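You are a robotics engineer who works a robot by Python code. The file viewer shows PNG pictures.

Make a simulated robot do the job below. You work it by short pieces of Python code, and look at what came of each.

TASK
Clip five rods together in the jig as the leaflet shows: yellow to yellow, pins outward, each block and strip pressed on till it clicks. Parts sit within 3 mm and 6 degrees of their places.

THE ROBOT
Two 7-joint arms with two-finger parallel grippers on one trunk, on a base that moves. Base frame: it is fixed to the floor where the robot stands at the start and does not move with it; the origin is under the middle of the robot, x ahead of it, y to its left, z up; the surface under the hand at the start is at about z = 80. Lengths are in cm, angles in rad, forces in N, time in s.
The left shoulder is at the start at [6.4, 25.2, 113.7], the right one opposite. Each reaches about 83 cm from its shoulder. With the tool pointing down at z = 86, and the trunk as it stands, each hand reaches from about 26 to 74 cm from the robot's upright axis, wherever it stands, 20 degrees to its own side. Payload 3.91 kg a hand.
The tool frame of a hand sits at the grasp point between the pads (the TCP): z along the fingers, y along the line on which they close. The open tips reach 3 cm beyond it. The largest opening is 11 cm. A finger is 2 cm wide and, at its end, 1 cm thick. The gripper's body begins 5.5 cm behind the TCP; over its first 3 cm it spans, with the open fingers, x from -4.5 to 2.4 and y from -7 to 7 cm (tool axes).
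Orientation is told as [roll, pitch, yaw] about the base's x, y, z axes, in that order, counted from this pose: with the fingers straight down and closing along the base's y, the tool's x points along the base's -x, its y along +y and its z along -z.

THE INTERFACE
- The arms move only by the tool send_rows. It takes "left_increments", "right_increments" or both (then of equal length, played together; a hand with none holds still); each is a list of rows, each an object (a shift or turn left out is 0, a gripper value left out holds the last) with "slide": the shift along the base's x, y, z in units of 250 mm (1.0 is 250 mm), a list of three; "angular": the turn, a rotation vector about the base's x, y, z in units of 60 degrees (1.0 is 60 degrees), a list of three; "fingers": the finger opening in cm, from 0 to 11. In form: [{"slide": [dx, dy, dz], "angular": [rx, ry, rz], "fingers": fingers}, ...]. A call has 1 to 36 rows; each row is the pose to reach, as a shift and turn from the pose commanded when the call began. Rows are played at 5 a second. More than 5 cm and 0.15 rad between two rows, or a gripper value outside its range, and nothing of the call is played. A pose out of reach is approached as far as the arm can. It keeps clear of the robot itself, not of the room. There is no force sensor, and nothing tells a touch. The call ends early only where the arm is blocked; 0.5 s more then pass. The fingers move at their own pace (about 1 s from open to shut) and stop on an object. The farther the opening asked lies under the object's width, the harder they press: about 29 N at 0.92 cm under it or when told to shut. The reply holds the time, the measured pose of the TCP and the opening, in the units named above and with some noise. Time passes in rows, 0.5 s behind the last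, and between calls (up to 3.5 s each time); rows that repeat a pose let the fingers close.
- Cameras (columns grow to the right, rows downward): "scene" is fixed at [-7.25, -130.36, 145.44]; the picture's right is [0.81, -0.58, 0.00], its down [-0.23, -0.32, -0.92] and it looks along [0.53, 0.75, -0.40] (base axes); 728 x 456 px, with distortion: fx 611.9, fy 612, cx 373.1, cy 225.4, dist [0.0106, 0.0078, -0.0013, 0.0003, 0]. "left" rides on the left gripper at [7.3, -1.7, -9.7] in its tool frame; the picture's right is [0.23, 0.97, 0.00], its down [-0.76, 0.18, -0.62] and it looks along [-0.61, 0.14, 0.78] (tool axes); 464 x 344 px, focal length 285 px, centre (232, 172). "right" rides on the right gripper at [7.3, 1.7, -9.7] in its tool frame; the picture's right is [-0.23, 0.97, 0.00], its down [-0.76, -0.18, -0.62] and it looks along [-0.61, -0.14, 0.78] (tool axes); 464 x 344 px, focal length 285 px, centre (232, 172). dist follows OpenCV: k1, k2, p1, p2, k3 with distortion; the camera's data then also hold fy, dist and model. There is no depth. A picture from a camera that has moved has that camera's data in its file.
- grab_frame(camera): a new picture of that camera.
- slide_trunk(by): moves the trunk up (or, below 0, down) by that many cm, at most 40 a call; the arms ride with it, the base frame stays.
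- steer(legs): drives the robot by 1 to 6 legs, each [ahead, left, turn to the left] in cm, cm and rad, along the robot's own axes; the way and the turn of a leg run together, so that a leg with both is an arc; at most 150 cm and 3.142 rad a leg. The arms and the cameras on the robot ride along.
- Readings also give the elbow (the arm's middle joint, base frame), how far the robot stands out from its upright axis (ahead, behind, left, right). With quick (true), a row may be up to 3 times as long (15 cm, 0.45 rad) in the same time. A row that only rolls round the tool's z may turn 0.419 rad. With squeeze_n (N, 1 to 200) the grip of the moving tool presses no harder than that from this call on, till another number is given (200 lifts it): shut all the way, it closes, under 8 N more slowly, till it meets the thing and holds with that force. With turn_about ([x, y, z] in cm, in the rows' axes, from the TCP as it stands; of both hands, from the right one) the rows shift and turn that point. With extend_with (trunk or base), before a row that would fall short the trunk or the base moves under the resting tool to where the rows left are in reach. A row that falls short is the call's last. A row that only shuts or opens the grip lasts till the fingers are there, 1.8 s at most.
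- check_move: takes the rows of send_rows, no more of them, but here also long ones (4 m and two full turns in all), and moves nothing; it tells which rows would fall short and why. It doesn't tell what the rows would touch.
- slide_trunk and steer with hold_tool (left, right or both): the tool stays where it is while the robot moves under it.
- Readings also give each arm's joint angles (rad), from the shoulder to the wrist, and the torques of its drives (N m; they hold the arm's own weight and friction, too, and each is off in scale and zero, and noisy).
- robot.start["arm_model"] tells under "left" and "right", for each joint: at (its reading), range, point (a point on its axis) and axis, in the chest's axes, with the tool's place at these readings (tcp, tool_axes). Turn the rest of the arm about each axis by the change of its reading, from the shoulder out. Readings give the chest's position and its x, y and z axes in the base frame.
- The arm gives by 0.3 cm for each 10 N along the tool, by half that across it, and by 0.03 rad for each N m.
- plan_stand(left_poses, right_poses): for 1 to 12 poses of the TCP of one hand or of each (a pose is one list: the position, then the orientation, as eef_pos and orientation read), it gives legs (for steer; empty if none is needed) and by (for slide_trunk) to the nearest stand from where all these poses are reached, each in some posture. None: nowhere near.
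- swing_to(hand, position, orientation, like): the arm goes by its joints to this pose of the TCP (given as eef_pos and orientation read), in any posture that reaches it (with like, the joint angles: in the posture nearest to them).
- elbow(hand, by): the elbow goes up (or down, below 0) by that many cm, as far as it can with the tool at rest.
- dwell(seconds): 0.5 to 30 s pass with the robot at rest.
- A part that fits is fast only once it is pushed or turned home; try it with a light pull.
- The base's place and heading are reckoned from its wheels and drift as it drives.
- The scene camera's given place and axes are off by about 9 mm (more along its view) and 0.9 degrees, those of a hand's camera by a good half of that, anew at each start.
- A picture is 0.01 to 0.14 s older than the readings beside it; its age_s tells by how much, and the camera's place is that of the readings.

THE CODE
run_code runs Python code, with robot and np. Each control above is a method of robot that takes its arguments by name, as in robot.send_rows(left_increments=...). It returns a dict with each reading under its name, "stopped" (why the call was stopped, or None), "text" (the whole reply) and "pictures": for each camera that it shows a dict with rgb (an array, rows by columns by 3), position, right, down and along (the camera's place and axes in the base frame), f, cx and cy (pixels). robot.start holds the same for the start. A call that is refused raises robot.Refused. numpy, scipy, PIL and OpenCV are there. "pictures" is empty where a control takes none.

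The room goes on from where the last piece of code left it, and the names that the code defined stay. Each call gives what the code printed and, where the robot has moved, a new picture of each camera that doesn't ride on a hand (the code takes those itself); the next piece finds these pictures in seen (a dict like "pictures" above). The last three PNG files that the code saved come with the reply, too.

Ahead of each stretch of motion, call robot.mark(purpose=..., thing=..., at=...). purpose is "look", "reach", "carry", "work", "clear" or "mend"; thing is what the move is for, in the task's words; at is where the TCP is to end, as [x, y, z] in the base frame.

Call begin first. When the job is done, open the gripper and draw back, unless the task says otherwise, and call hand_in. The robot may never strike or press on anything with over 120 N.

Request:
begin()

```text
The code runs in /workdir/runs/start0.
time_s: 0.0
left_eef_pos: [43.2, 2.85, 107.78]
left_orientation: [-0.001, -0.001, 0.0]
left_finger_gap: 11.0
left_joint angles: [2.234, 0.314, -1.398, 1.782, -1.337, 1.756, -1.637]
left_joint torques: [18.63, 0.14, 8.45, -1.08, -0.09, 0.01, -0.01]
left_elbow: [38.19, 32.78, 120.64]
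right_eef_pos: [40.08, -33.2, 108.97]
right_orientation: [-0.001, 0.001, -0.002]
right_finger_gap: 11.01
right_joint angles: [0.148, 2.203, 0.492, 2.086, 2.142, -1.367, 0.714]
right_joint torques: [7.72, 7.64, 5.29, -4.48, 0.05, 0.04, -0.08]
right_elbow: [15.42, -51.2, 132.48]
trunk travel left (down, up): [-40.0, 11.4]
robot x, y, heading: [0.13, -0.08, -0.003]
stands out: [48.1, 29.1, 38.7, 59.3]
chest position: [4.43, 0.03, 114.58]
chest axes: [[0.8926, 0.0, -0.4508], [0.0, 1.0, 0.0], [0.4508, 0.0, 0.8926]]
at 0 s; pictures: scene
```

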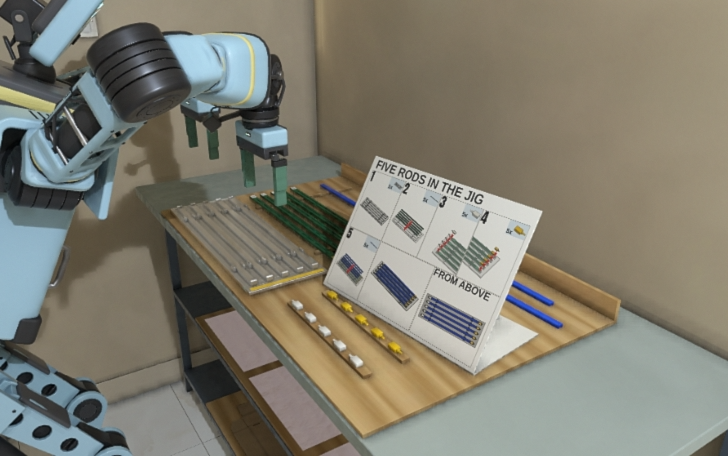

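```python
import numpy as np, cv2
from PIL import Image
print(robot.start.keys())
print(robot.start['text'])
print(robot.start['arm_model'])
P={}
for c in ['scene','left','right']:
    r=robot.grab_frame(camera=c)
    p=r['pictures'][c]; P[c]=p
    print({k:v for k,v in p.items() if k!='rgb'})
def save(name,img,s=1,box=None):
    if box: img=img[box[1]:box[3],box[0]:box[2]]
    im=cv2.resize(img,None,fx=s,fy=s,interpolation=cv2.INTER_CUBIC)
    Image.fromarray(im).save(name)
save('s.png',P['scene']['rgb'],4,(300,140,560,390))
save('l.png',P['left']['rgb'],2.5)
save('r.png',P['right']['rgb'],2.5)
```

```text
dict_keys(['stopped', 'text', 'time_s', 'left_eef_pos', 'left_orientation', 'left_finger_gap', 'left_joint angles', 'left_joint torques', 'left_elbow', 'right_eef_pos', 'right_orientation', 'right_finger_gap', 'right_joint angles', 'right_joint torques', 'right_elbow', 'trunk travel left (down, up)', 'robot x, y, heading', 'stands out', 'chest position', 'chest axes', 'pictures', 'arm_model'])
time_s: 0.0
left_eef_pos: [43.2, 2.85, 107.78]
left_orientation: [-0.001, -0.001, 0.0]
left_finger_gap: 11.0
left_joint angles: [2.234, 0.314, -1.398, 1.782, -1.337, 1.756, -1.637]
left_joint torques: [18.63, 0.14, 8.45, -1.08, -0.09, 0.01, -0.01]
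left_elbow: [38.19, 32.78, 120.64]
right_eef_pos: [40.08, -33.2, 108.97]
right_orientation: [-0.001, 0.001, -0.002]
right_finger_gap: 11.01
right_joint angles: [0.148, 2.203, 0.492, 2.086, 2.142, -1.367, 0.714]
right_joint torques: [7.72, 7.64, 5.29, -4.48, 0.05, 0.04, -0.08]
right_elbow: [15.42, -51.2, 132.48]
trunk travel left (down, up): [-40.0, 11.4]
robot x, y, heading: [0.13, -0.08, -0.003]
stands out: [48.1, 29.1, 38.7, 59.3]
chest position: [4.43, 0.03, 114.58]
chest axes: [[0.8926, 0.0, -0.4508], [0.0, 1.0, 0.0], [0.4508, 0.0, 0.8926]]
{'left': {'at': [2.23367, 0.31486, -1.39836, 1.78146, -1.33657, 1.75563, -1.63694], 'range': [[-1.15192, 2.96706], [-0.40143, 2.56563], [-2.56563, 2.56563], [0.03491, 2.51327], [-2.86234, 2.86234], [-2.00713, 2.00713], [-3.00197, 3.00197]], 'point': [[2.0, 18.2, 0.0], [2.0, 25.2, 0.0], [9.48, 28.29, 5.84], [27.35, 32.7, 20.44], [29.39, 23.38, 24.26], [28.87, 2.89, 28.31], [31.35, 2.89, 23.4]], 'axis': [[0.0, -1.0, 0.0], [-0.6154, 0.0, 0.7882], [-0.7494, -0.3097, -0.5852], [0.6482, -0.1631, -0.7438], [0.0248, 0.9808, -0.1934], [0.8907, 0.0662, 0.4497], [-0.4507, 0.0001, 0.8927]], 'slides': [False, False, False, False, False, False, False], 'tcp': [37.43, 2.88, 11.34], 'tool_axes': [[-0.8927, 0.0, -0.4507], [0.0001, 1.0, -0.0001], [0.4507, -0.0001, -0.8927]]}, 'right': {'at': [0.14835, 2.20278, 0.49166, 2.08549, 2.14239, -1.36677, 0.71332], 'range': [[-1.15192, 2.96706], [-0.40143, 2.56563], [-2.56563, 2.56563], [0.03491, 2.51327], [-2.86234, 2.86234], [-2.00713, 2.00713], [-3.00197, 3.00197]], 'point': [[2.0, -18.2, 0.0], [2.0, -25.2, 0.0], [1.13, -33.26, 5.83], [1.54, -51.21, 20.97], [9.92, -46.62, 24.75], [25.65, -33.25, 27.96], [28.13, -33.25, 23.05]], 'axis': [[0.0, -1.0, 0.0], [-0.989, 0.0, -0.1478], [-0.0873, -0.8068, 0.5843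], [-0.572, 0.5208, 0.6337], [0.7529, 0.64, 0.1537], [0.5832, -0.7569, 0.2949], [0.4513, 0.0, -0.8924]], 'slides': [False, False, False, False, False, False, False], 'tcp': [34.22, -33.25, 11.01], 'tool_axes': [[-0.8924, 0.0011, -0.4513], [0.001, 1.0, 0.0005], [0.4513, 0.0, -0.8924]]}}
{'position': array([  -7.25, -130.36,  145.44]), 'right': array([ 0.813 , -0.5823,  0.    ]), 'down': array([-0.2316, -0.3233, -0.9175]), 'along': array([ 0.5343,  0.7459, -0.3977]), 'f': 611.9, 'cx': 373.1, 'cy': 225.4, 'fy': 612.0, 'dist': array([ 0.0106,  0.0078, -0.0013,  0.0003,  0.    ]), 'model': 'radial', 'age_s': 0.069}
{'position': array([ 35.86,   1.25, 117.57]), 'right': array([-2.274e-01,  9.738e-01,  1.000e-04]), 'down': array([0.7619, 0.1778, 0.6228]), 'along': array([ 0.6064,  0.1417, -0.7824]), 'f': 284.7, 'cx': 232.0, 'cy': 172.0, 'age_s': 0.023}
{'position': array([ 32.85, -31.64, 118.61]), 'right': array([2.263e-01, 9.740e-01, 6.000e-04]), 'down': array([ 0.7616, -0.1774,  0.6234]), 'along': array([ 0.6072, -0.1407, -0.7819]), 'f': 284.7, 'cx': 232.0, 'cy': 172.0, 'age_s': 0.032}
at 0 s; pictures: s.png, l.png, r.png
```

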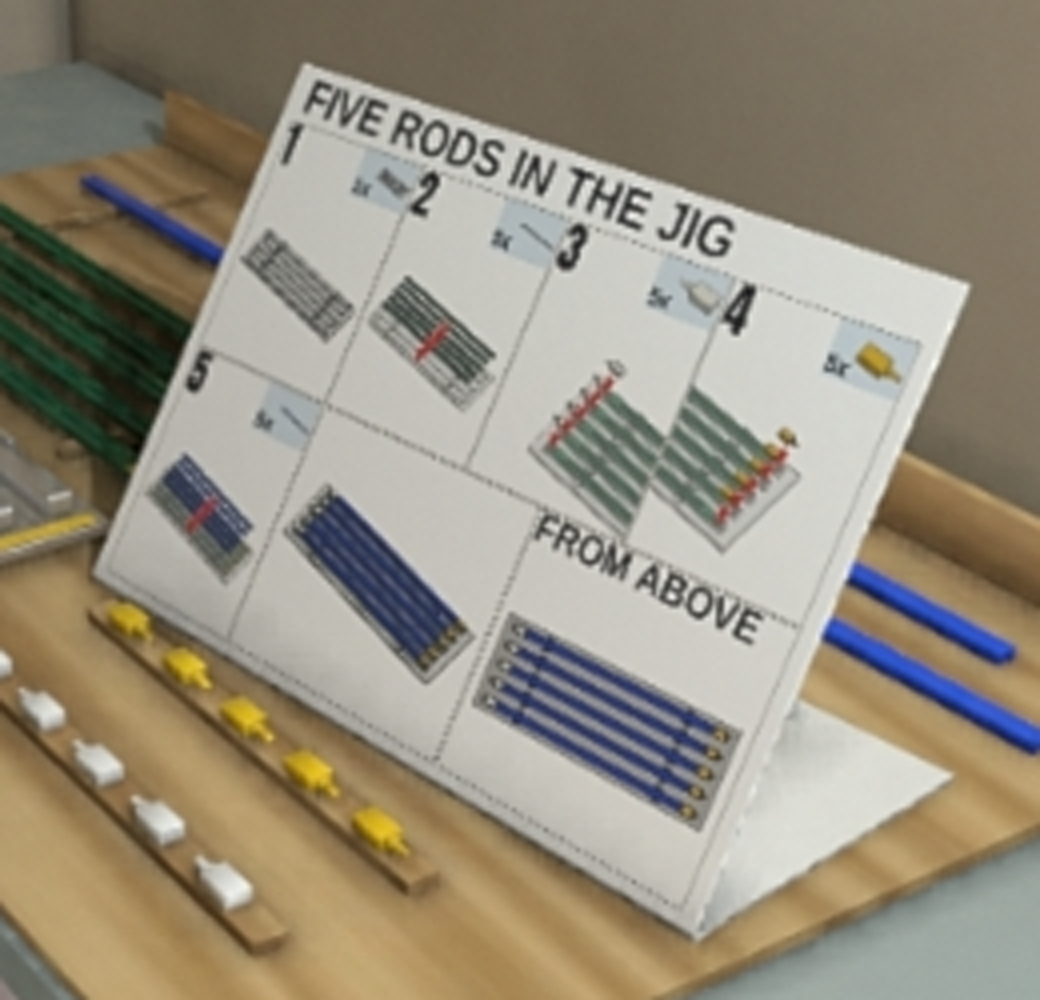

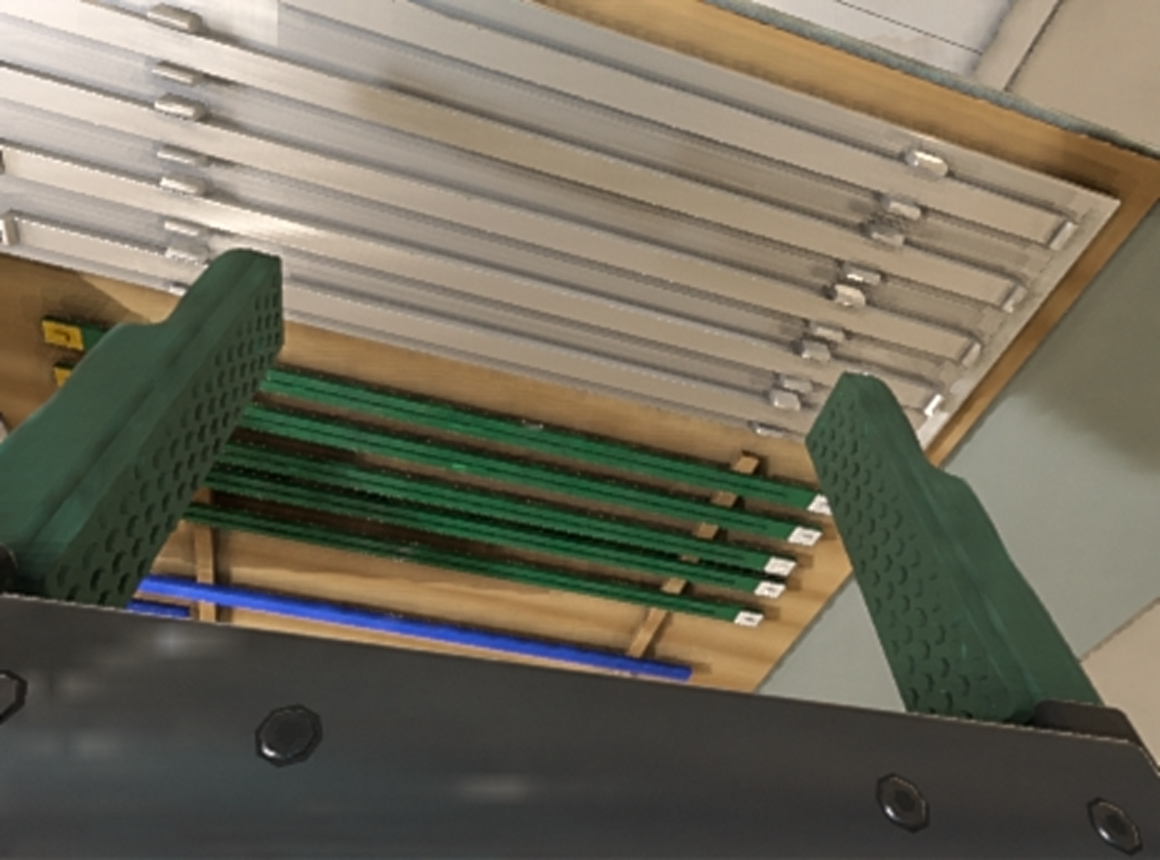

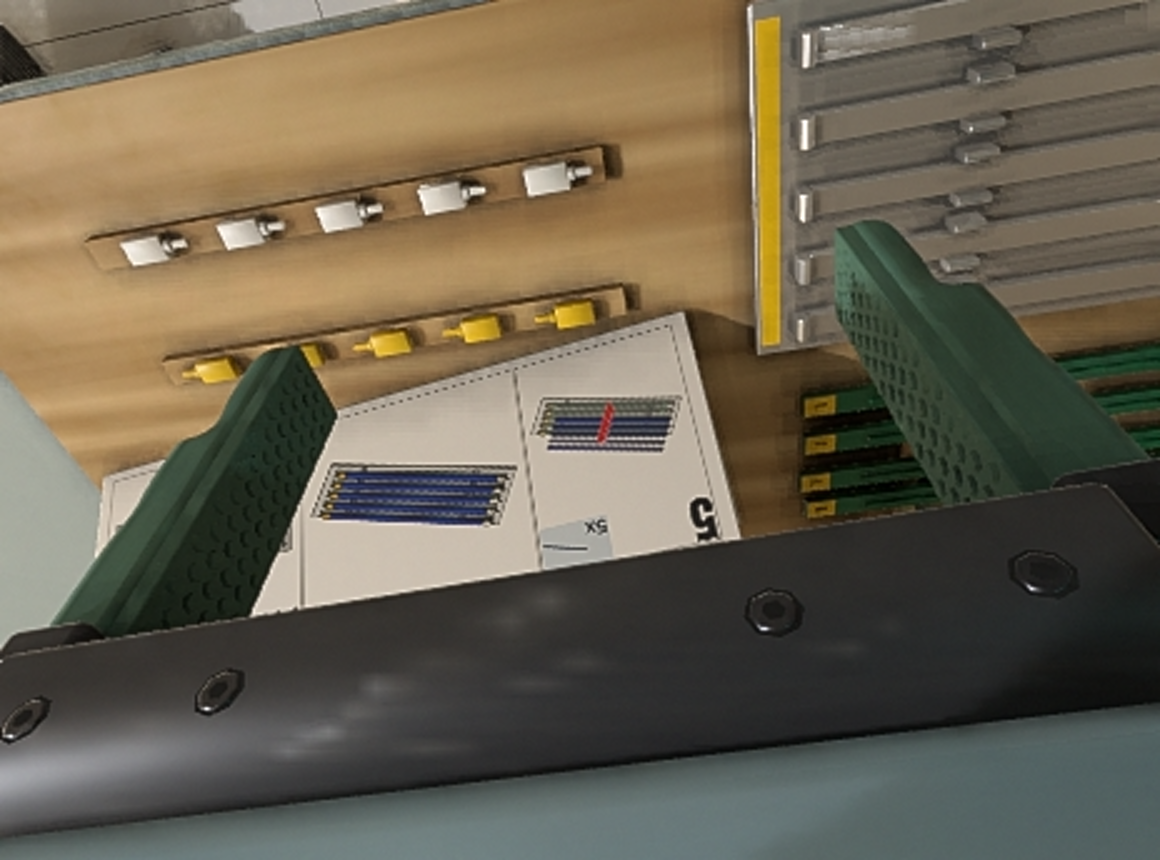

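```python
def avg(c,n=8):
    ps=[robot.grab_frame(camera=c)['pictures'][c] for _ in range(n)]
    p=dict(ps[-1]); p['rgb']=np.mean([q['rgb'].astype(float) for q in ps],0).round().astype(np.uint8)
    for k in ['position','right','down','along']:
        p[k]=np.mean([q[k] for q in ps],0)
    return p
def proj(p,X):
    X=np.asarray(X,float); d=X-p['position']
    x=d@p['right']; y=d@p['down']; z=d@p['along']
    x=x/z; y=y/z
    if 'dist' in p:
        k1,k2,p1,p2,k3=p['dist']; r2=x*x+y*y
        rad=1+k1*r2+k2*r2*r2+k3*r2**3
        x,y=x*rad+2*p1*x*y+p2*(r2+2*x*x), y*rad+p1*(r2+2*y*y)+2*p2*x*y
    return np.stack([p['cx']+p['f']*x,p['cy']+p.get('fy',p['f'])*y],-1)
def ray(p,u,v):
    x=(u-p['cx'])/p['f']; y=(v-p['cy'])/p.get('fy',p['f'])
    if 'dist' in p:
        x,y=cv2.undistortPoints(np.array([[[x,y]]],float),np.eye(3),np.array(p['dist']))[0,0]
    d=x*p['right']+y*p['down']+p['along']
    return d/np.linalg.norm(d)
def hit(p,u,v,z):
    d=ray(p,u,v); return p['position']+d*(z-p['position'][2])/d[2]
def tri(obs):
    A=np.zeros((3,3));b=np.zeros(3)
    for p,u,v in obs:
        d=ray(p,u,v);M=np.eye(3)-np.outer(d,d);A+=M;b+=M@p['position']
    X=np.linalg.solve(A,b)
    return X,[np.round(proj(p,X)-[u,v],1) for p,u,v in obs]
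from PIL import ImageDraw
def ortho(p,z,xr,yr,s=15,name=None,grid=5):
    # picture: up = +x, left = +y
    W=int((yr[1]-yr[0])*s);H=int((xr[1]-xr[0])*s)
    ys=yr[1]-(np.arange(W)+.5)/s; xs=xr[1]-(np.arange(H)+.5)/s
    Y,X=np.meshgrid(ys,xs)
    uv=proj(p,np.stack([X,Y,np.full_like(X,z)],-1)).astype(np.float32)
    im=cv2.remap(p['rgb'],uv[...,0],uv[...,1],cv2.INTER_CUBIC)
    I=Image.fromarray(im);D=ImageDraw.Draw(I)
    if grid:
        for x in np.arange(np.ceil(xr[0]/grid)*grid,xr[1],grid):
            v=(xr[1]-x)*s; D.line([(0,v),(10,v)],fill=(255,0,0)); D.text((12,v-5),f'{x:g}',fill=(255,0,0))
            for y in np.arange(np.ceil(yr[0]/grid)*grid,yr[1],grid):
                u=(yr[1]-y)*s; D.line([(u-2,v),(u+2,v)],fill=(255,0,0));D.line([(u,v-2),(u,v+2)],fill=(255,0,0))
        for y in np.arange(np.ceil(yr[0]/grid)*grid,yr[1],grid):
            u=(yr[1]-y)*s; D.line([(u,0),(u,10)],fill=(255,0,0)); D.text((u-5,12),f'{y:g}',fill=(255,0,0))
    if name: I.save(name)
    return I
for c in ['scene','left','right']: P[c]=avg(c,10)
P0=dict(P)
ortho(P['scene'],81,(25,95),(-75,35),12,'so.png')
ortho(P['left'],81,(25,95),(-45,35),15,'lo.png')
ortho(P['right'],81,(25,85),(-75,5),15,'ro.png')
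```

```text
at 0 s; pictures: so.png, lo.png, ro.png
```

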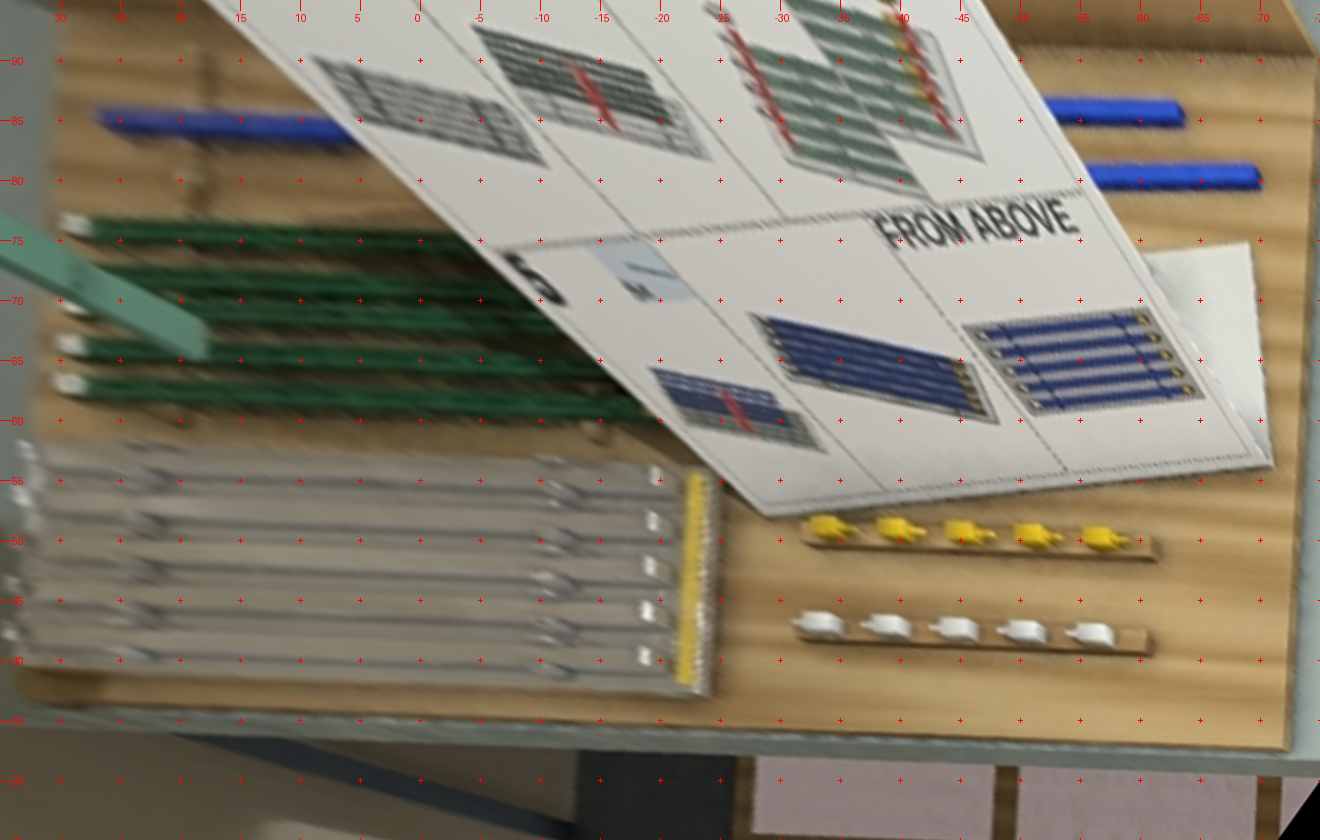

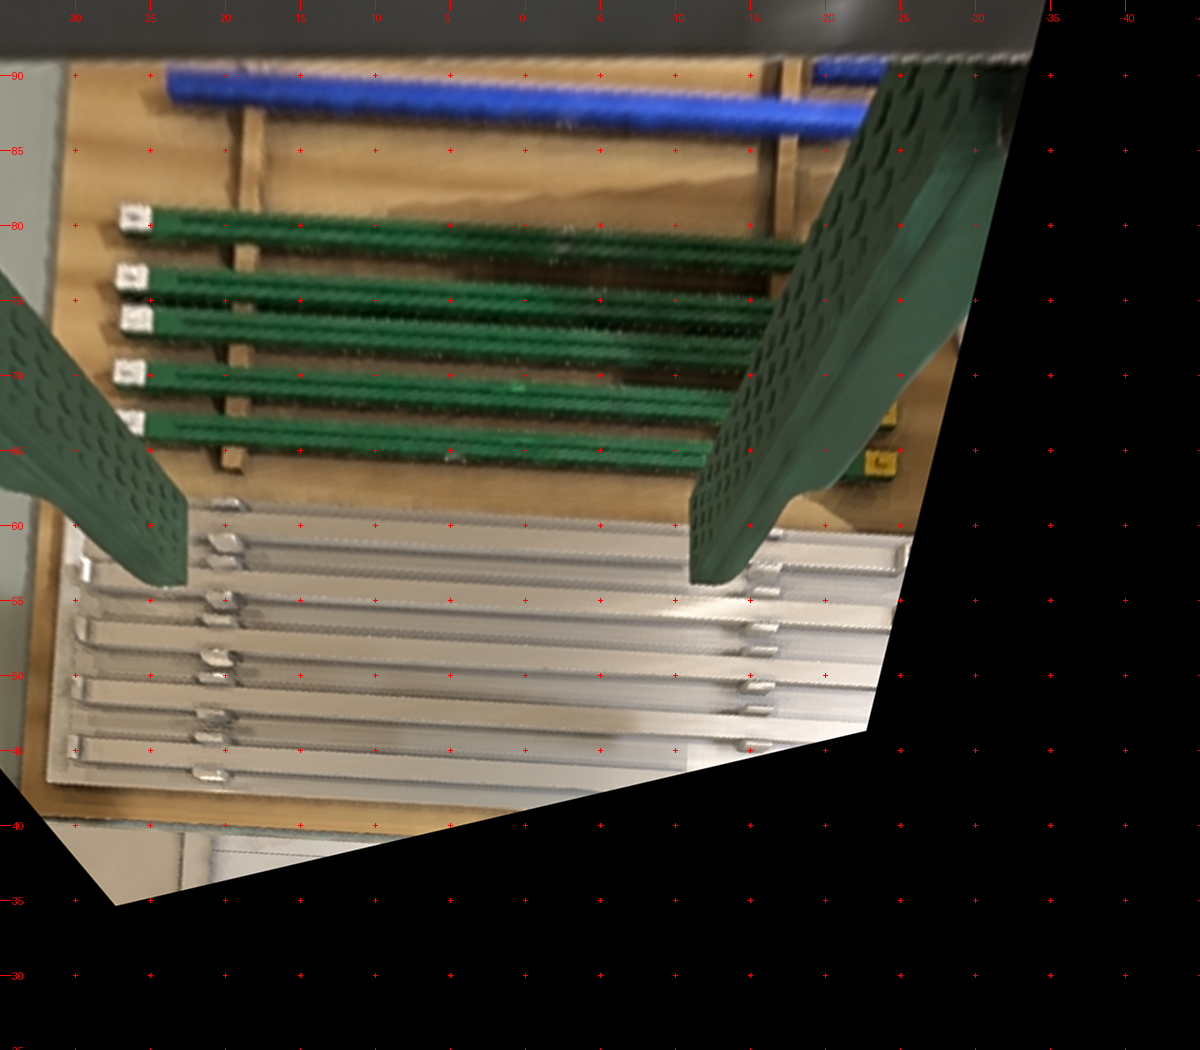

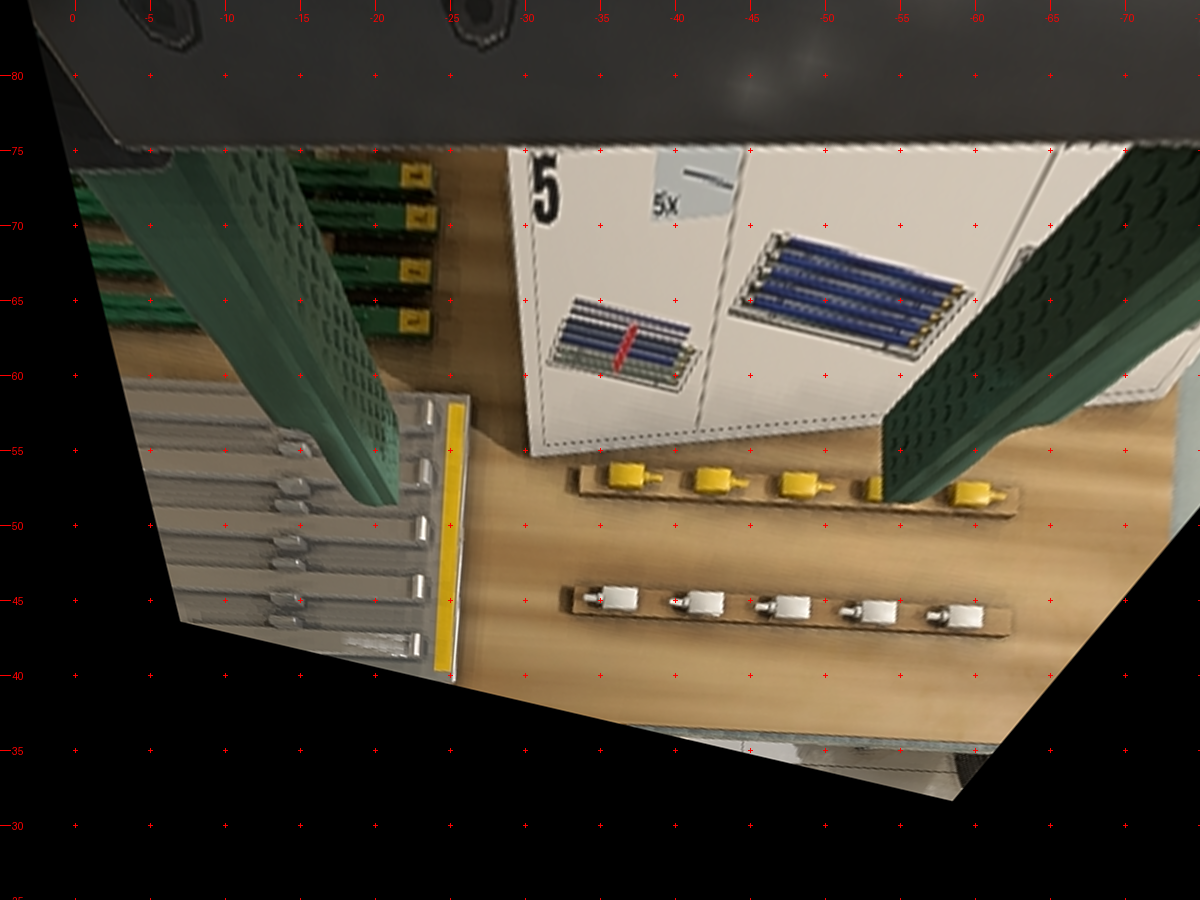

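```python
sc=avg('scene',24)
src=np.float32([[300+305/4,140+66/4],[300+968/4,140+287/4],[300+697/4,140+938/4],[300+92/4,140+578/4]])-0.375
dst=np.float32([[0,0],[1400,0],[1400,1000],[0,1000]])
H=cv2.getPerspectiveTransform(src,dst)
im=cv2.warpPerspective(sc['rgb'],H,(1400,1000),flags=cv2.INTER_LANCZOS4)
Image.fromarray(im).save('leaf.png')
save('a.png',P['right']['rgb'],6,(290,0,464,215))
save('b.png',P['left']['rgb'],6,(270,40,464,280))
```

```text
at 0 s; pictures: leaf.png, a.png, b.png
```

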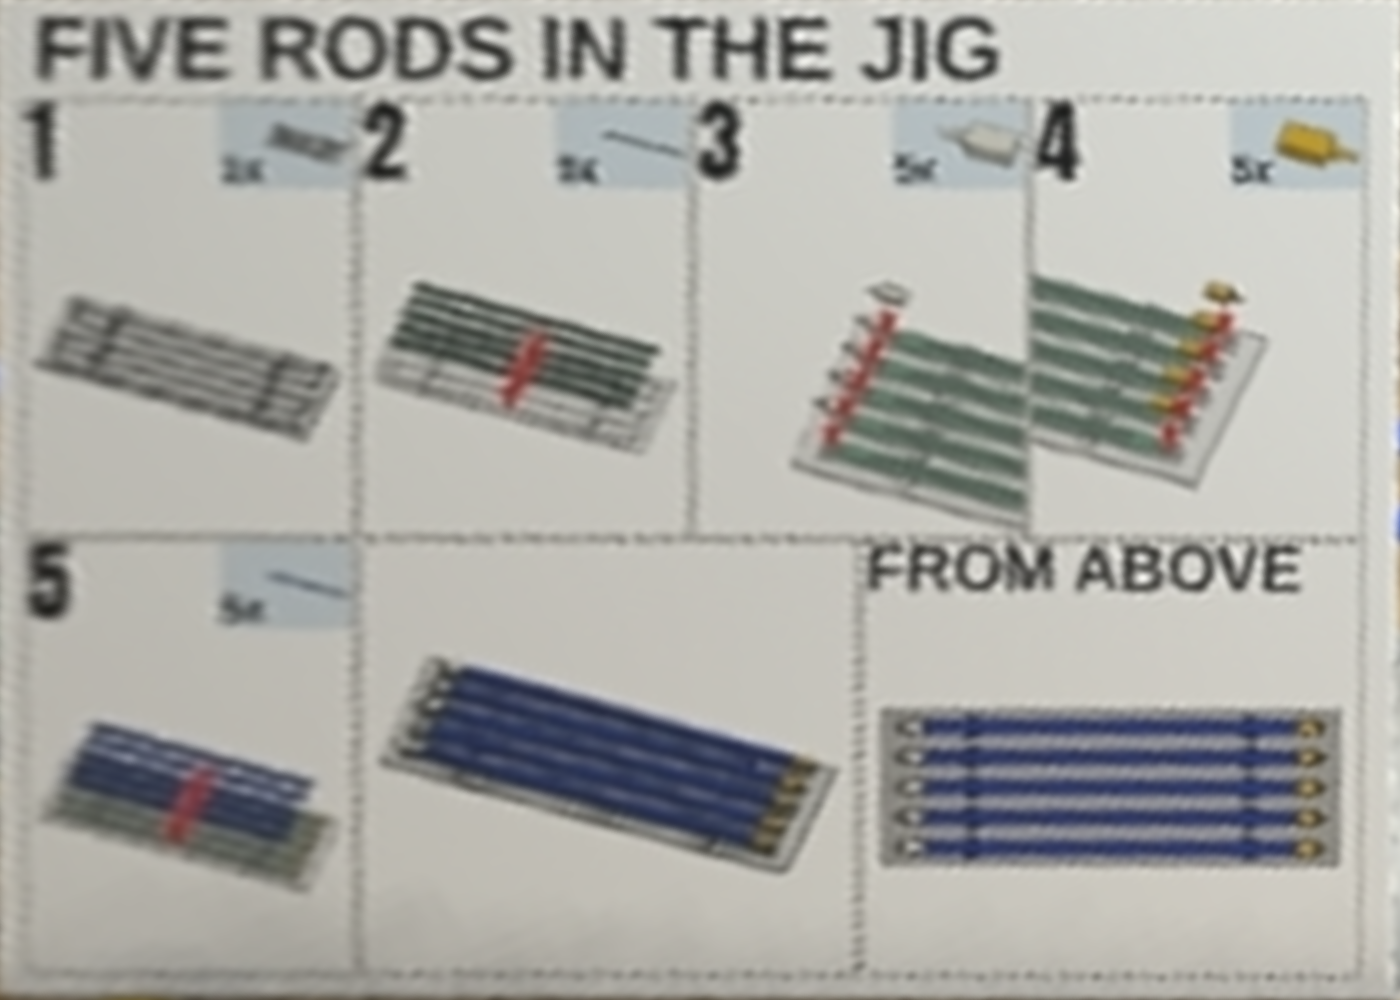

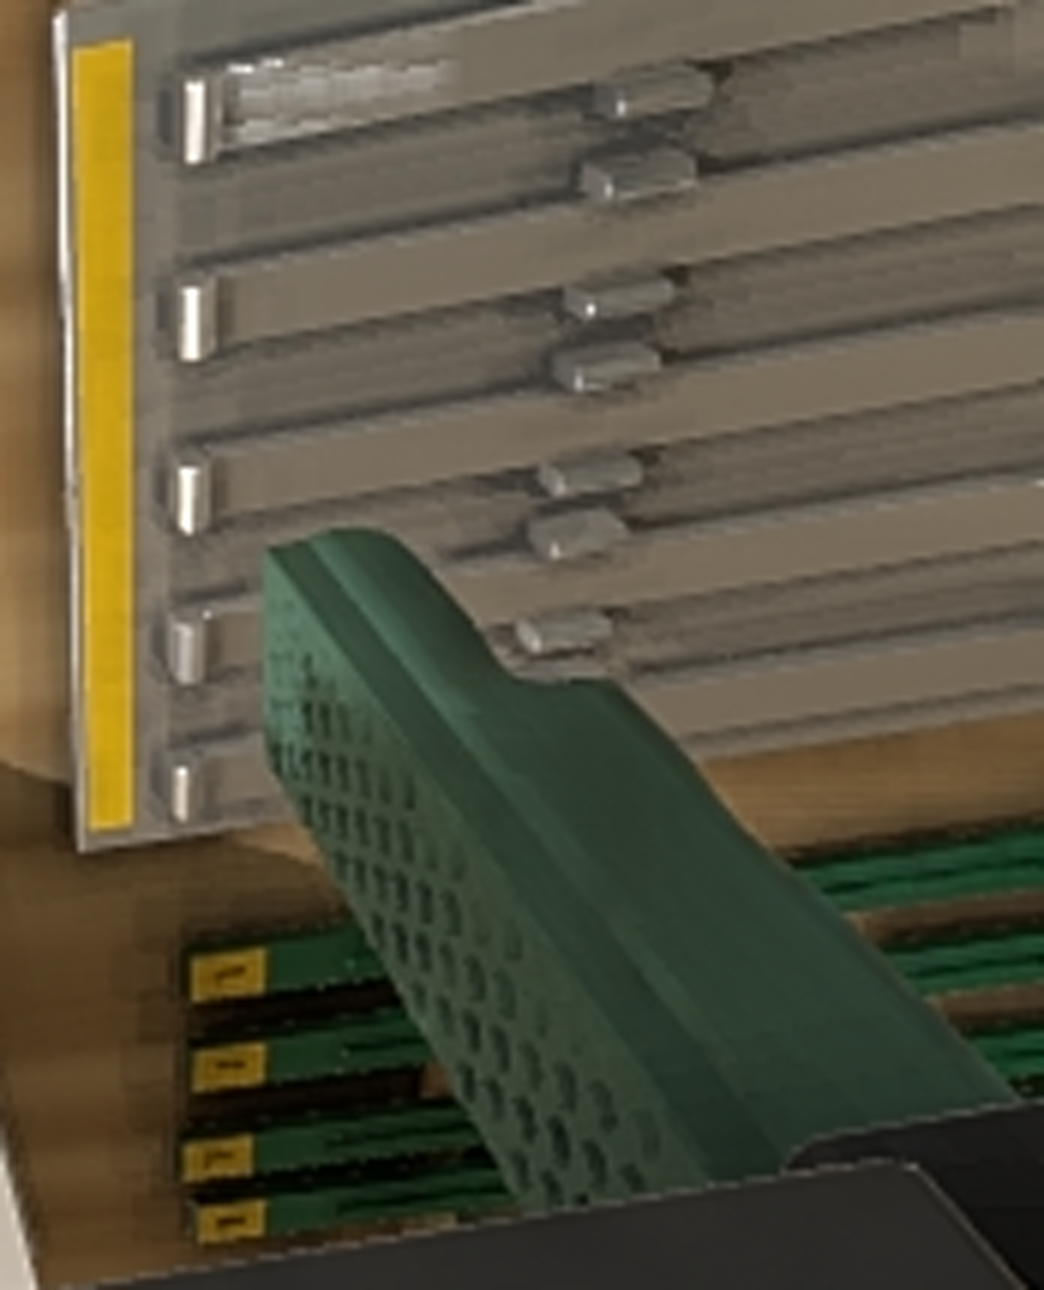

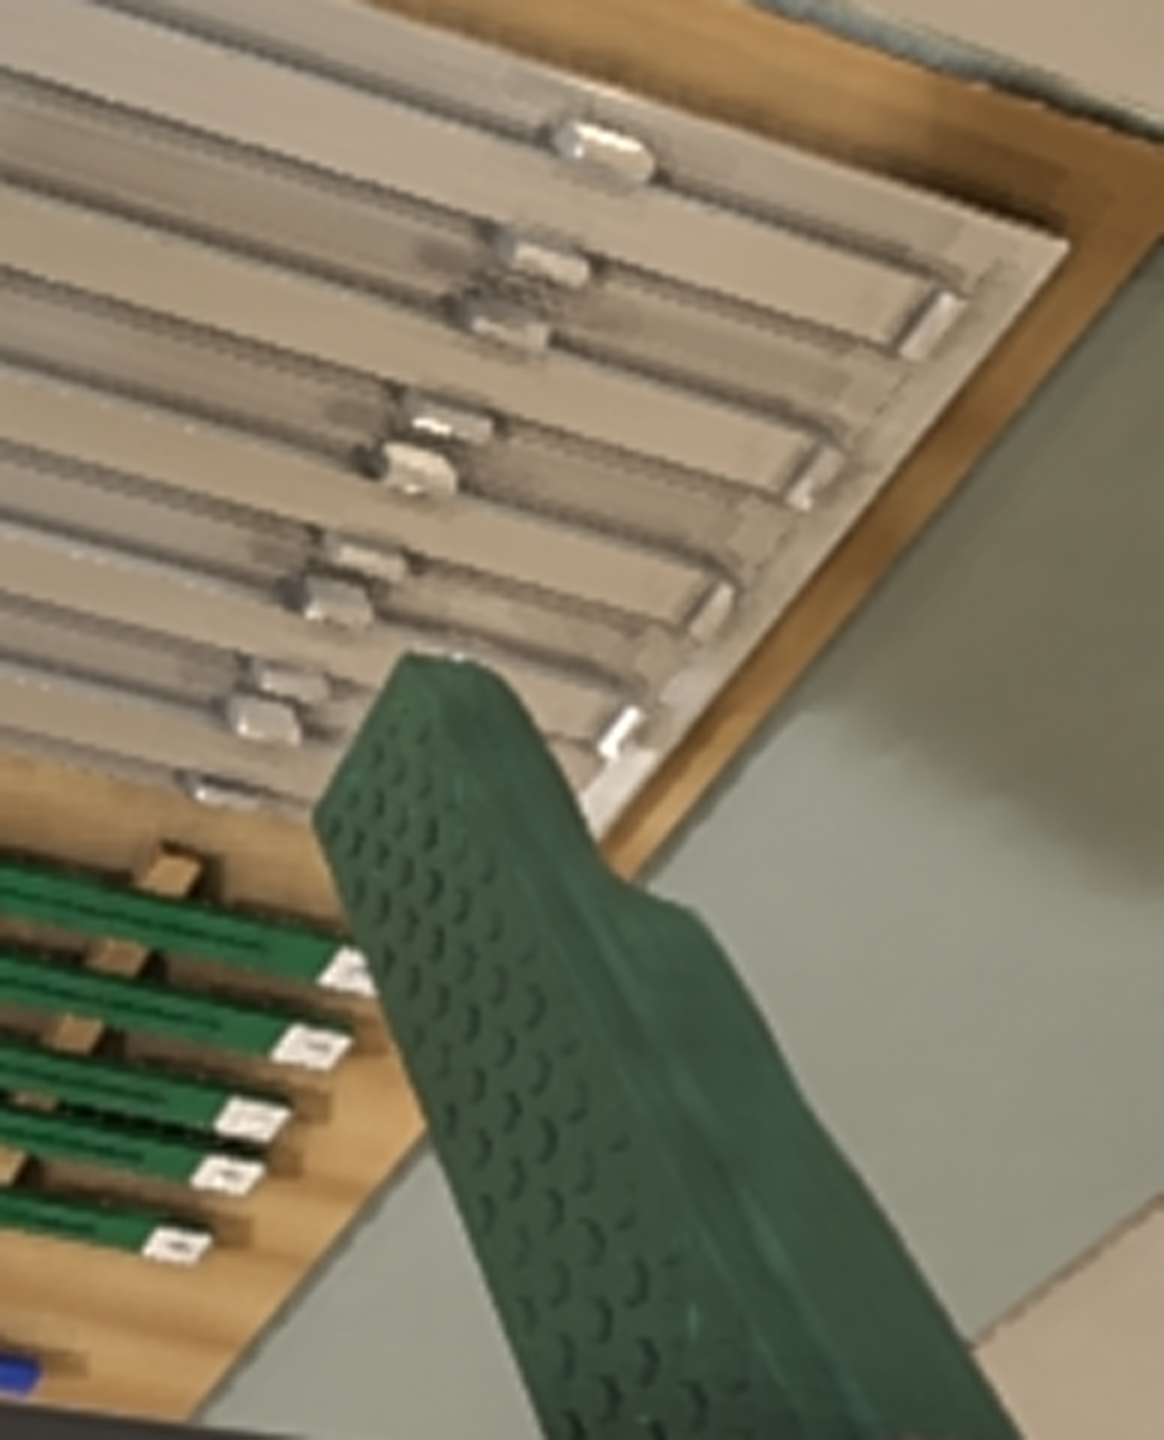

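```python
h=np.pi/2
def ps(**k):
    try:
        r=robot.plan_stand(**k); print(k,'->',r['text'])
    except Exception as e: print(k,'ERR',e)
for yaw in (h,-h):
    ps(left_poses=[[44,1,86,0,0,yaw],[78,1,86,0,0,yaw],[78,1,92,0,0,yaw]])
    ps(right_poses=[[44,1,86,0,0,yaw],[78,1,86,0,0,yaw],[78,1,92,0,0,yaw]])
    ps(right_poses=[[44,-59,86,0,0,yaw],[58,25,87,0,0,yaw],[58,25,92,0,0,yaw]])
    ps(left_poses=[[44,-59,86,0,0,yaw],[58,25,87,0,0,yaw],[58,25,92,0,0,yaw]])
    ps(left_poses=[[88,1,86,0,0,yaw],[88,1,92,0,0,yaw]])
    ps(right_poses=[[88,-42,86,0,0,yaw],[88,-42,92,0,0,yaw]])
save('s.png',sc['rgb'],2.2)
save('a.png',sc['rgb'],6,(290,140,420,260))
for c,sg in (('left',1),('right',1)):
    r=robot.start; t=np.array(r[c+'_eef_pos'])
    for y in (-5.5,5.5):
        for x in (-1,1):
            print(c,x,y,proj(P[c],t+[x,y,-3])*2.5)
```

```text
{'left_poses': [[44, 1, 86, 0, 0, 1.5707963267948966], [78, 1, 86, 0, 0, 1.5707963267948966], [78, 1, 92, 0, 0, 1.5707963267948966]]} -> legs: [[15.0, 7.5, 0.0], [0.0, 0.0, -0.524]]
by: 0.0
{'right_poses': [[44, 1, 86, 0, 0, 1.5707963267948966], [78, 1, 86, 0, 0, 1.5707963267948966], [78, 1, 92, 0, 0, 1.5707963267948966]]} -> legs: [[15.0, 15.0, 0.0], [0.0, 0.0, 0.524]]
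by: 10.0
{'right_poses': [[44, -59, 86, 0, 0, 1.5707963267948966], [58, 25, 87, 0, 0, 1.5707963267948966], [58, 25, 92, 0, 0, 1.5707963267948966]]} -> legs: [[7.5, 7.5, 0.0], [0.0, 0.0, 0.524]]
by: 0.0
{'left_poses': [[44, -59, 86, 0, 0, 1.5707963267948966], [58, 25, 87, 0, 0, 1.5707963267948966], [58, 25, 92, 0, 0, 1.5707963267948966]]} -> legs: [[7.5, -30.0, 0.0], [0.0, 0.0, -0.524]]
by: 0.0
{'left_poses': [[88, 1, 86, 0, 0, 1.5707963267948966], [88, 1, 92, 0, 0, 1.5707963267948966]]} -> legs: [[15.0, 7.5, 0.0], [0.0, 0.0, -1.047]]
by: 0.0
{'right_poses': [[88, -42, 86, 0, 0, 1.5707963267948966], [88, -42, 92, 0, 0, 1.5707963267948966]]} -> legs: [[7.5, -30.0, 0.0], [0.0, 0.0, 1.047]]
by: -10.0
{'left_poses': [[44, 1, 86, 0, 0, -1.5707963267948966], [78, 1, 86, 0, 0, -1.5707963267948966], [78, 1, 92, 0, 0, -1.5707963267948966]]} -> legs: [[15.0, 7.5, 0.0], [0.0, 0.0, -0.524]]
by: 0.0
{'right_poses': [[44, 1, 86, 0, 0, -1.5707963267948966], [78, 1, 86, 0, 0, -1.5707963267948966], [78, 1, 92, 0, 0, -1.5707963267948966]]} -> legs: [[15.0, 15.0, 0.0], [0.0, 0.0, 0.524]]
by: 10.0
{'right_poses': [[44, -59, 86, 0, 0, -1.5707963267948966], [58, 25, 87, 0, 0, -1.5707963267948966], [58, 25, 92, 0, 0, -1.5707963267948966]]} -> legs: [[7.5, 7.5, 0.0], [0.0, 0.0, 0.524]]
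by: 0.0
{'left_poses': [[44, -59, 86, 0, 0, -1.5707963267948966], [58, 25, 87, 0, 0, -1.5707963267948966], [58, 25, 92, 0, 0, -1.5707963267948966]]} -> legs: [[7.5, -30.0, 0.0], [0.0, 0.0, -0.524]]
by: 0.0
{'left_poses': [[88, 1, 86, 0, 0, -1.5707963267948966], [88, 1, 92, 0, 0, -1.5707963267948966]]} -> legs: [[15.0, 7.5, 0.0], [0.0, 0.0, -1.047]]
by: 0.0
{'right_poses': [[88, -42, 86, 0, 0, -1.5707963267948966], [88, -42, 92, 0, 0, -1.5707963267948966]]} -> legs: [[7.5, -30.0, 0.0], [0.0, 0.0, 1.047]]
by: -10.0
left -1 -5.5 [299.51316692 225.0952357 ]
left 1 -5.5 [300.64815434 316.95755894]
left -1 5.5 [842.08733408 340.28425594]
left 1 5.5 [802.16513337 414.54352835]
right -1 -5.5 [314.21556576 338.59696527]
right 1 -5.5 [354.84264297 413.8868386 ]
right -1 5.5 [864.43614952 221.87893536]
right 1 5.5 [862.81106054 315.19662227]
at 0 s; pictures: scene, s.png, a.png
```

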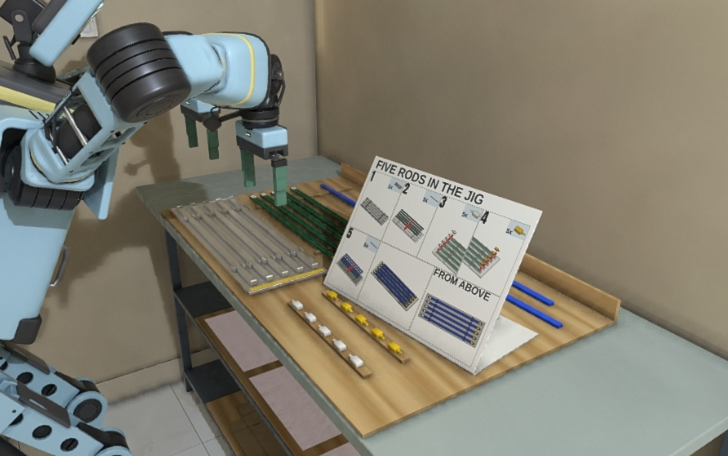

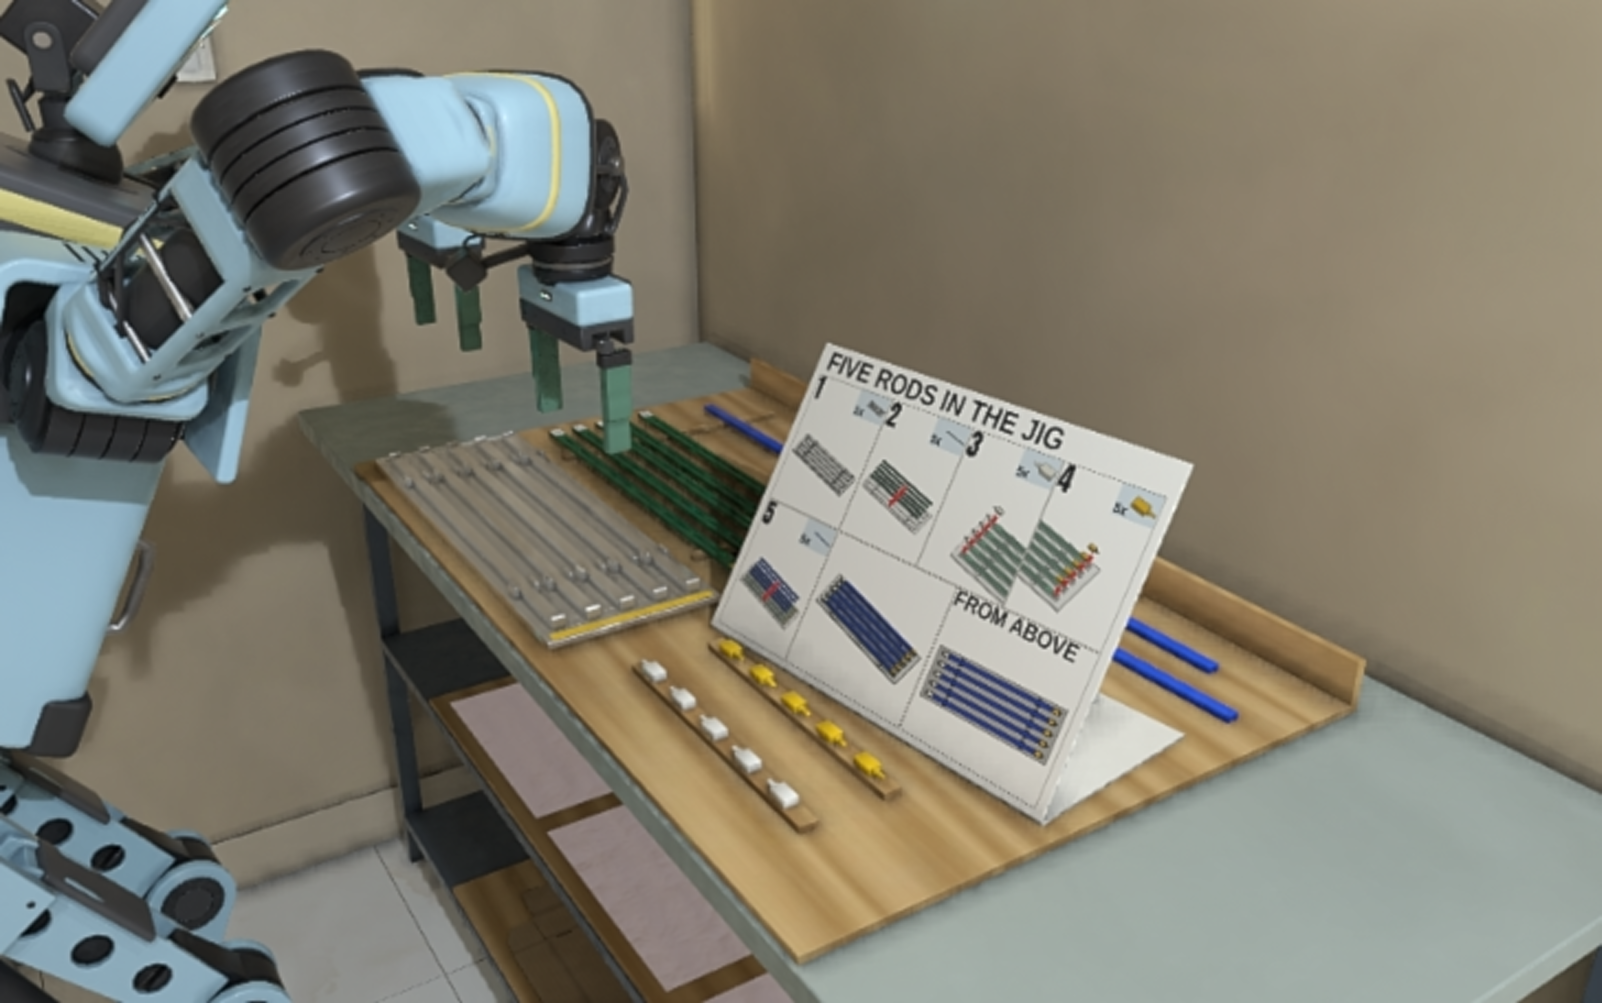

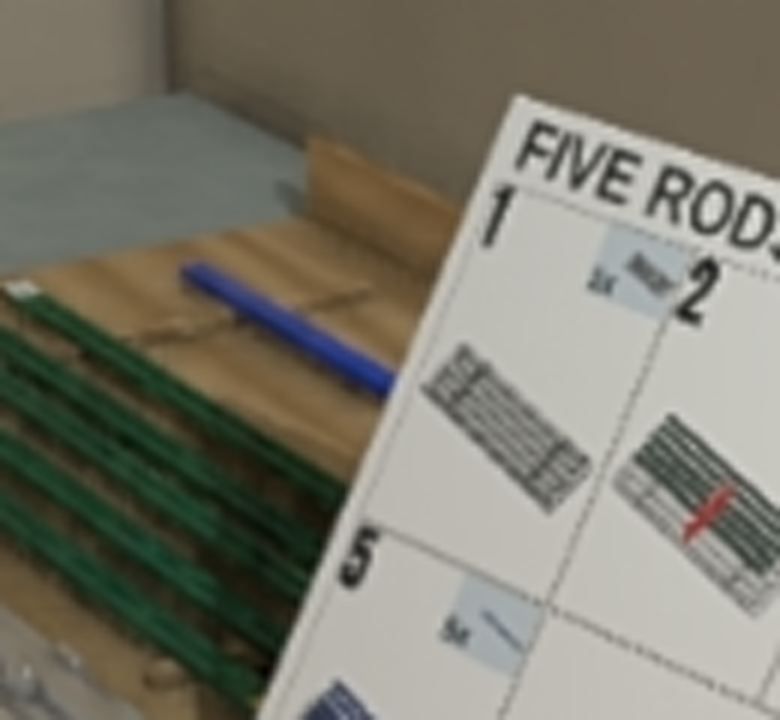

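```python
print('leg foot',hit(sc,415/2.2,860/2.2,0))
print('wall base',hit(sc,300/2.2,868/2.2,0),hit(sc,380/2.2,843/2.2,0))
print('table corner',hit(sc,300/2.2,413/2.2,80),hit(sc,820/2.2,1000/2.2,80))
for y in (-12,-5,0):
    for uv in [(235/2.2,890/2.2),(283/2.2,975/2.2),(90/2.2,720/2.2),(155/2.2,560/2.2),(245/2.2,400/2.2)]:
        d=ray(sc,*uv); print(y,np.round(sc['position']+d*(y-sc['position'][1])/d[1],1),end=' ')
    print()
# leaflet: bottom corners on the board, tops by right angle
bl=hit(sc,*src[3],80.5); br=hit(sc,*src[2],80.5); e=(br-bl)/np.linalg.norm(br-bl)
for b,uv in ((bl,src[0]),(br,src[1])):
    d=ray(sc,*uv); t=((b-sc['position'])@e)/(d@e); print('leaflet',b.round(1),(sc['position']+t*d).round(1))
for x in (80,85,92,96,100,105):
    ps(left_poses=[[x,0,86,0,0,h]])
ps(left_poses=[[80,25,86,0,0,h]],right_poses=[[80,-25,86,0,0,h]])
ps(left_poses=[[85,25,86,0,0,h]],right_poses=[[85,-25,86,0,0,h]])
ps(left_poses=[[90,25,86,0,0,h]],right_poses=[[90,-25,86,0,0,h]])
```

```text
leg foot [43.83418027 57.44740425  0.        ]
wall base [27.66942286 66.55655219  0.        ] [40.60514579 65.28077366  0.        ]
table corner [37.67689224 59.46782303 80.        ] [ 32.22314313 -75.15485824  80.        ]
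-12 [  7.6 -12.   58.3] -12 [ 10.3 -12.   46.2] -12 [ -0.7 -12.   80.8] -12 [  7.  -12.   94.1] -12 [ 16.4 -12.  106.7] 
-5 [ 8.5 -5.  53.1] -5 [11.3 -5.  40.3] -5 [-0.3 -5.  77. ] -5 [ 7.8 -5.  91. ] -5 [ 17.8  -5.  104.4] 
0 [ 9.1  0.  49.4] 0 [12.1  0.  36.1] 0 [-0.   0.  74.2] 0 [ 8.4  0.  88.9] 0 [ 18.8   0.  102.8] 
leaflet [ 52.2 -28.4  80.5] [ 67.7 -26.7 106.4]
leaflet [ 56.8 -70.6  80.5] [ 71.8 -69.  106.4]
{'left_poses': [[80, 0, 86, 0, 0, 1.5707963267948966]]} -> legs: [[15.0, 7.5, 0.0], [0.0, 0.0, -0.524]]
by: -20.0
{'left_poses': [[85, 0, 86, 0, 0, 1.5707963267948966]]} -> legs: [[15.0, 7.5, 0.0], [0.0, 0.0, -1.047]]
by: 0.0
{'left_poses': [[92, 0, 86, 0, 0, 1.5707963267948966]]} -> legs: [[15.0, 7.5, 0.0], [0.0, 0.0, -1.047]]
by: -10.0
{'left_poses': [[96, 0, 86, 0, 0, 1.5707963267948966]]} -> legs: [[15.0, 7.5, 0.0], [0.0, 0.0, -1.047]]
by: -10.0
{'left_poses': [[100, 0, 86, 0, 0, 1.5707963267948966]]} -> legs: [[15.0, 7.5, 0.0], [0.0, 0.0, -1.047]]
by: -10.0
{'left_poses': [[105, 0, 86, 0, 0, 1.5707963267948966]]} -> legs: None
by: None
{'left_poses': [[80, 25, 86, 0, 0, 1.5707963267948966]], 'right_poses': [[80, -25, 86, 0, 0, 1.5707963267948966]]} -> legs: [[15.0, 7.5, 0.0]]
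by: -20.0
{'left_poses': [[85, 25, 86, 0, 0, 1.5707963267948966]], 'right_poses': [[85, -25, 86, 0, 0, 1.5707963267948966]]} -> legs: None
by: None
{'left_poses': [[90, 25, 86, 0, 0, 1.5707963267948966]], 'right_poses': [[90, -25, 86, 0, 0, 1.5707963267948966]]} -> legs: None
by: None
at 0 s; pictures: scene
```

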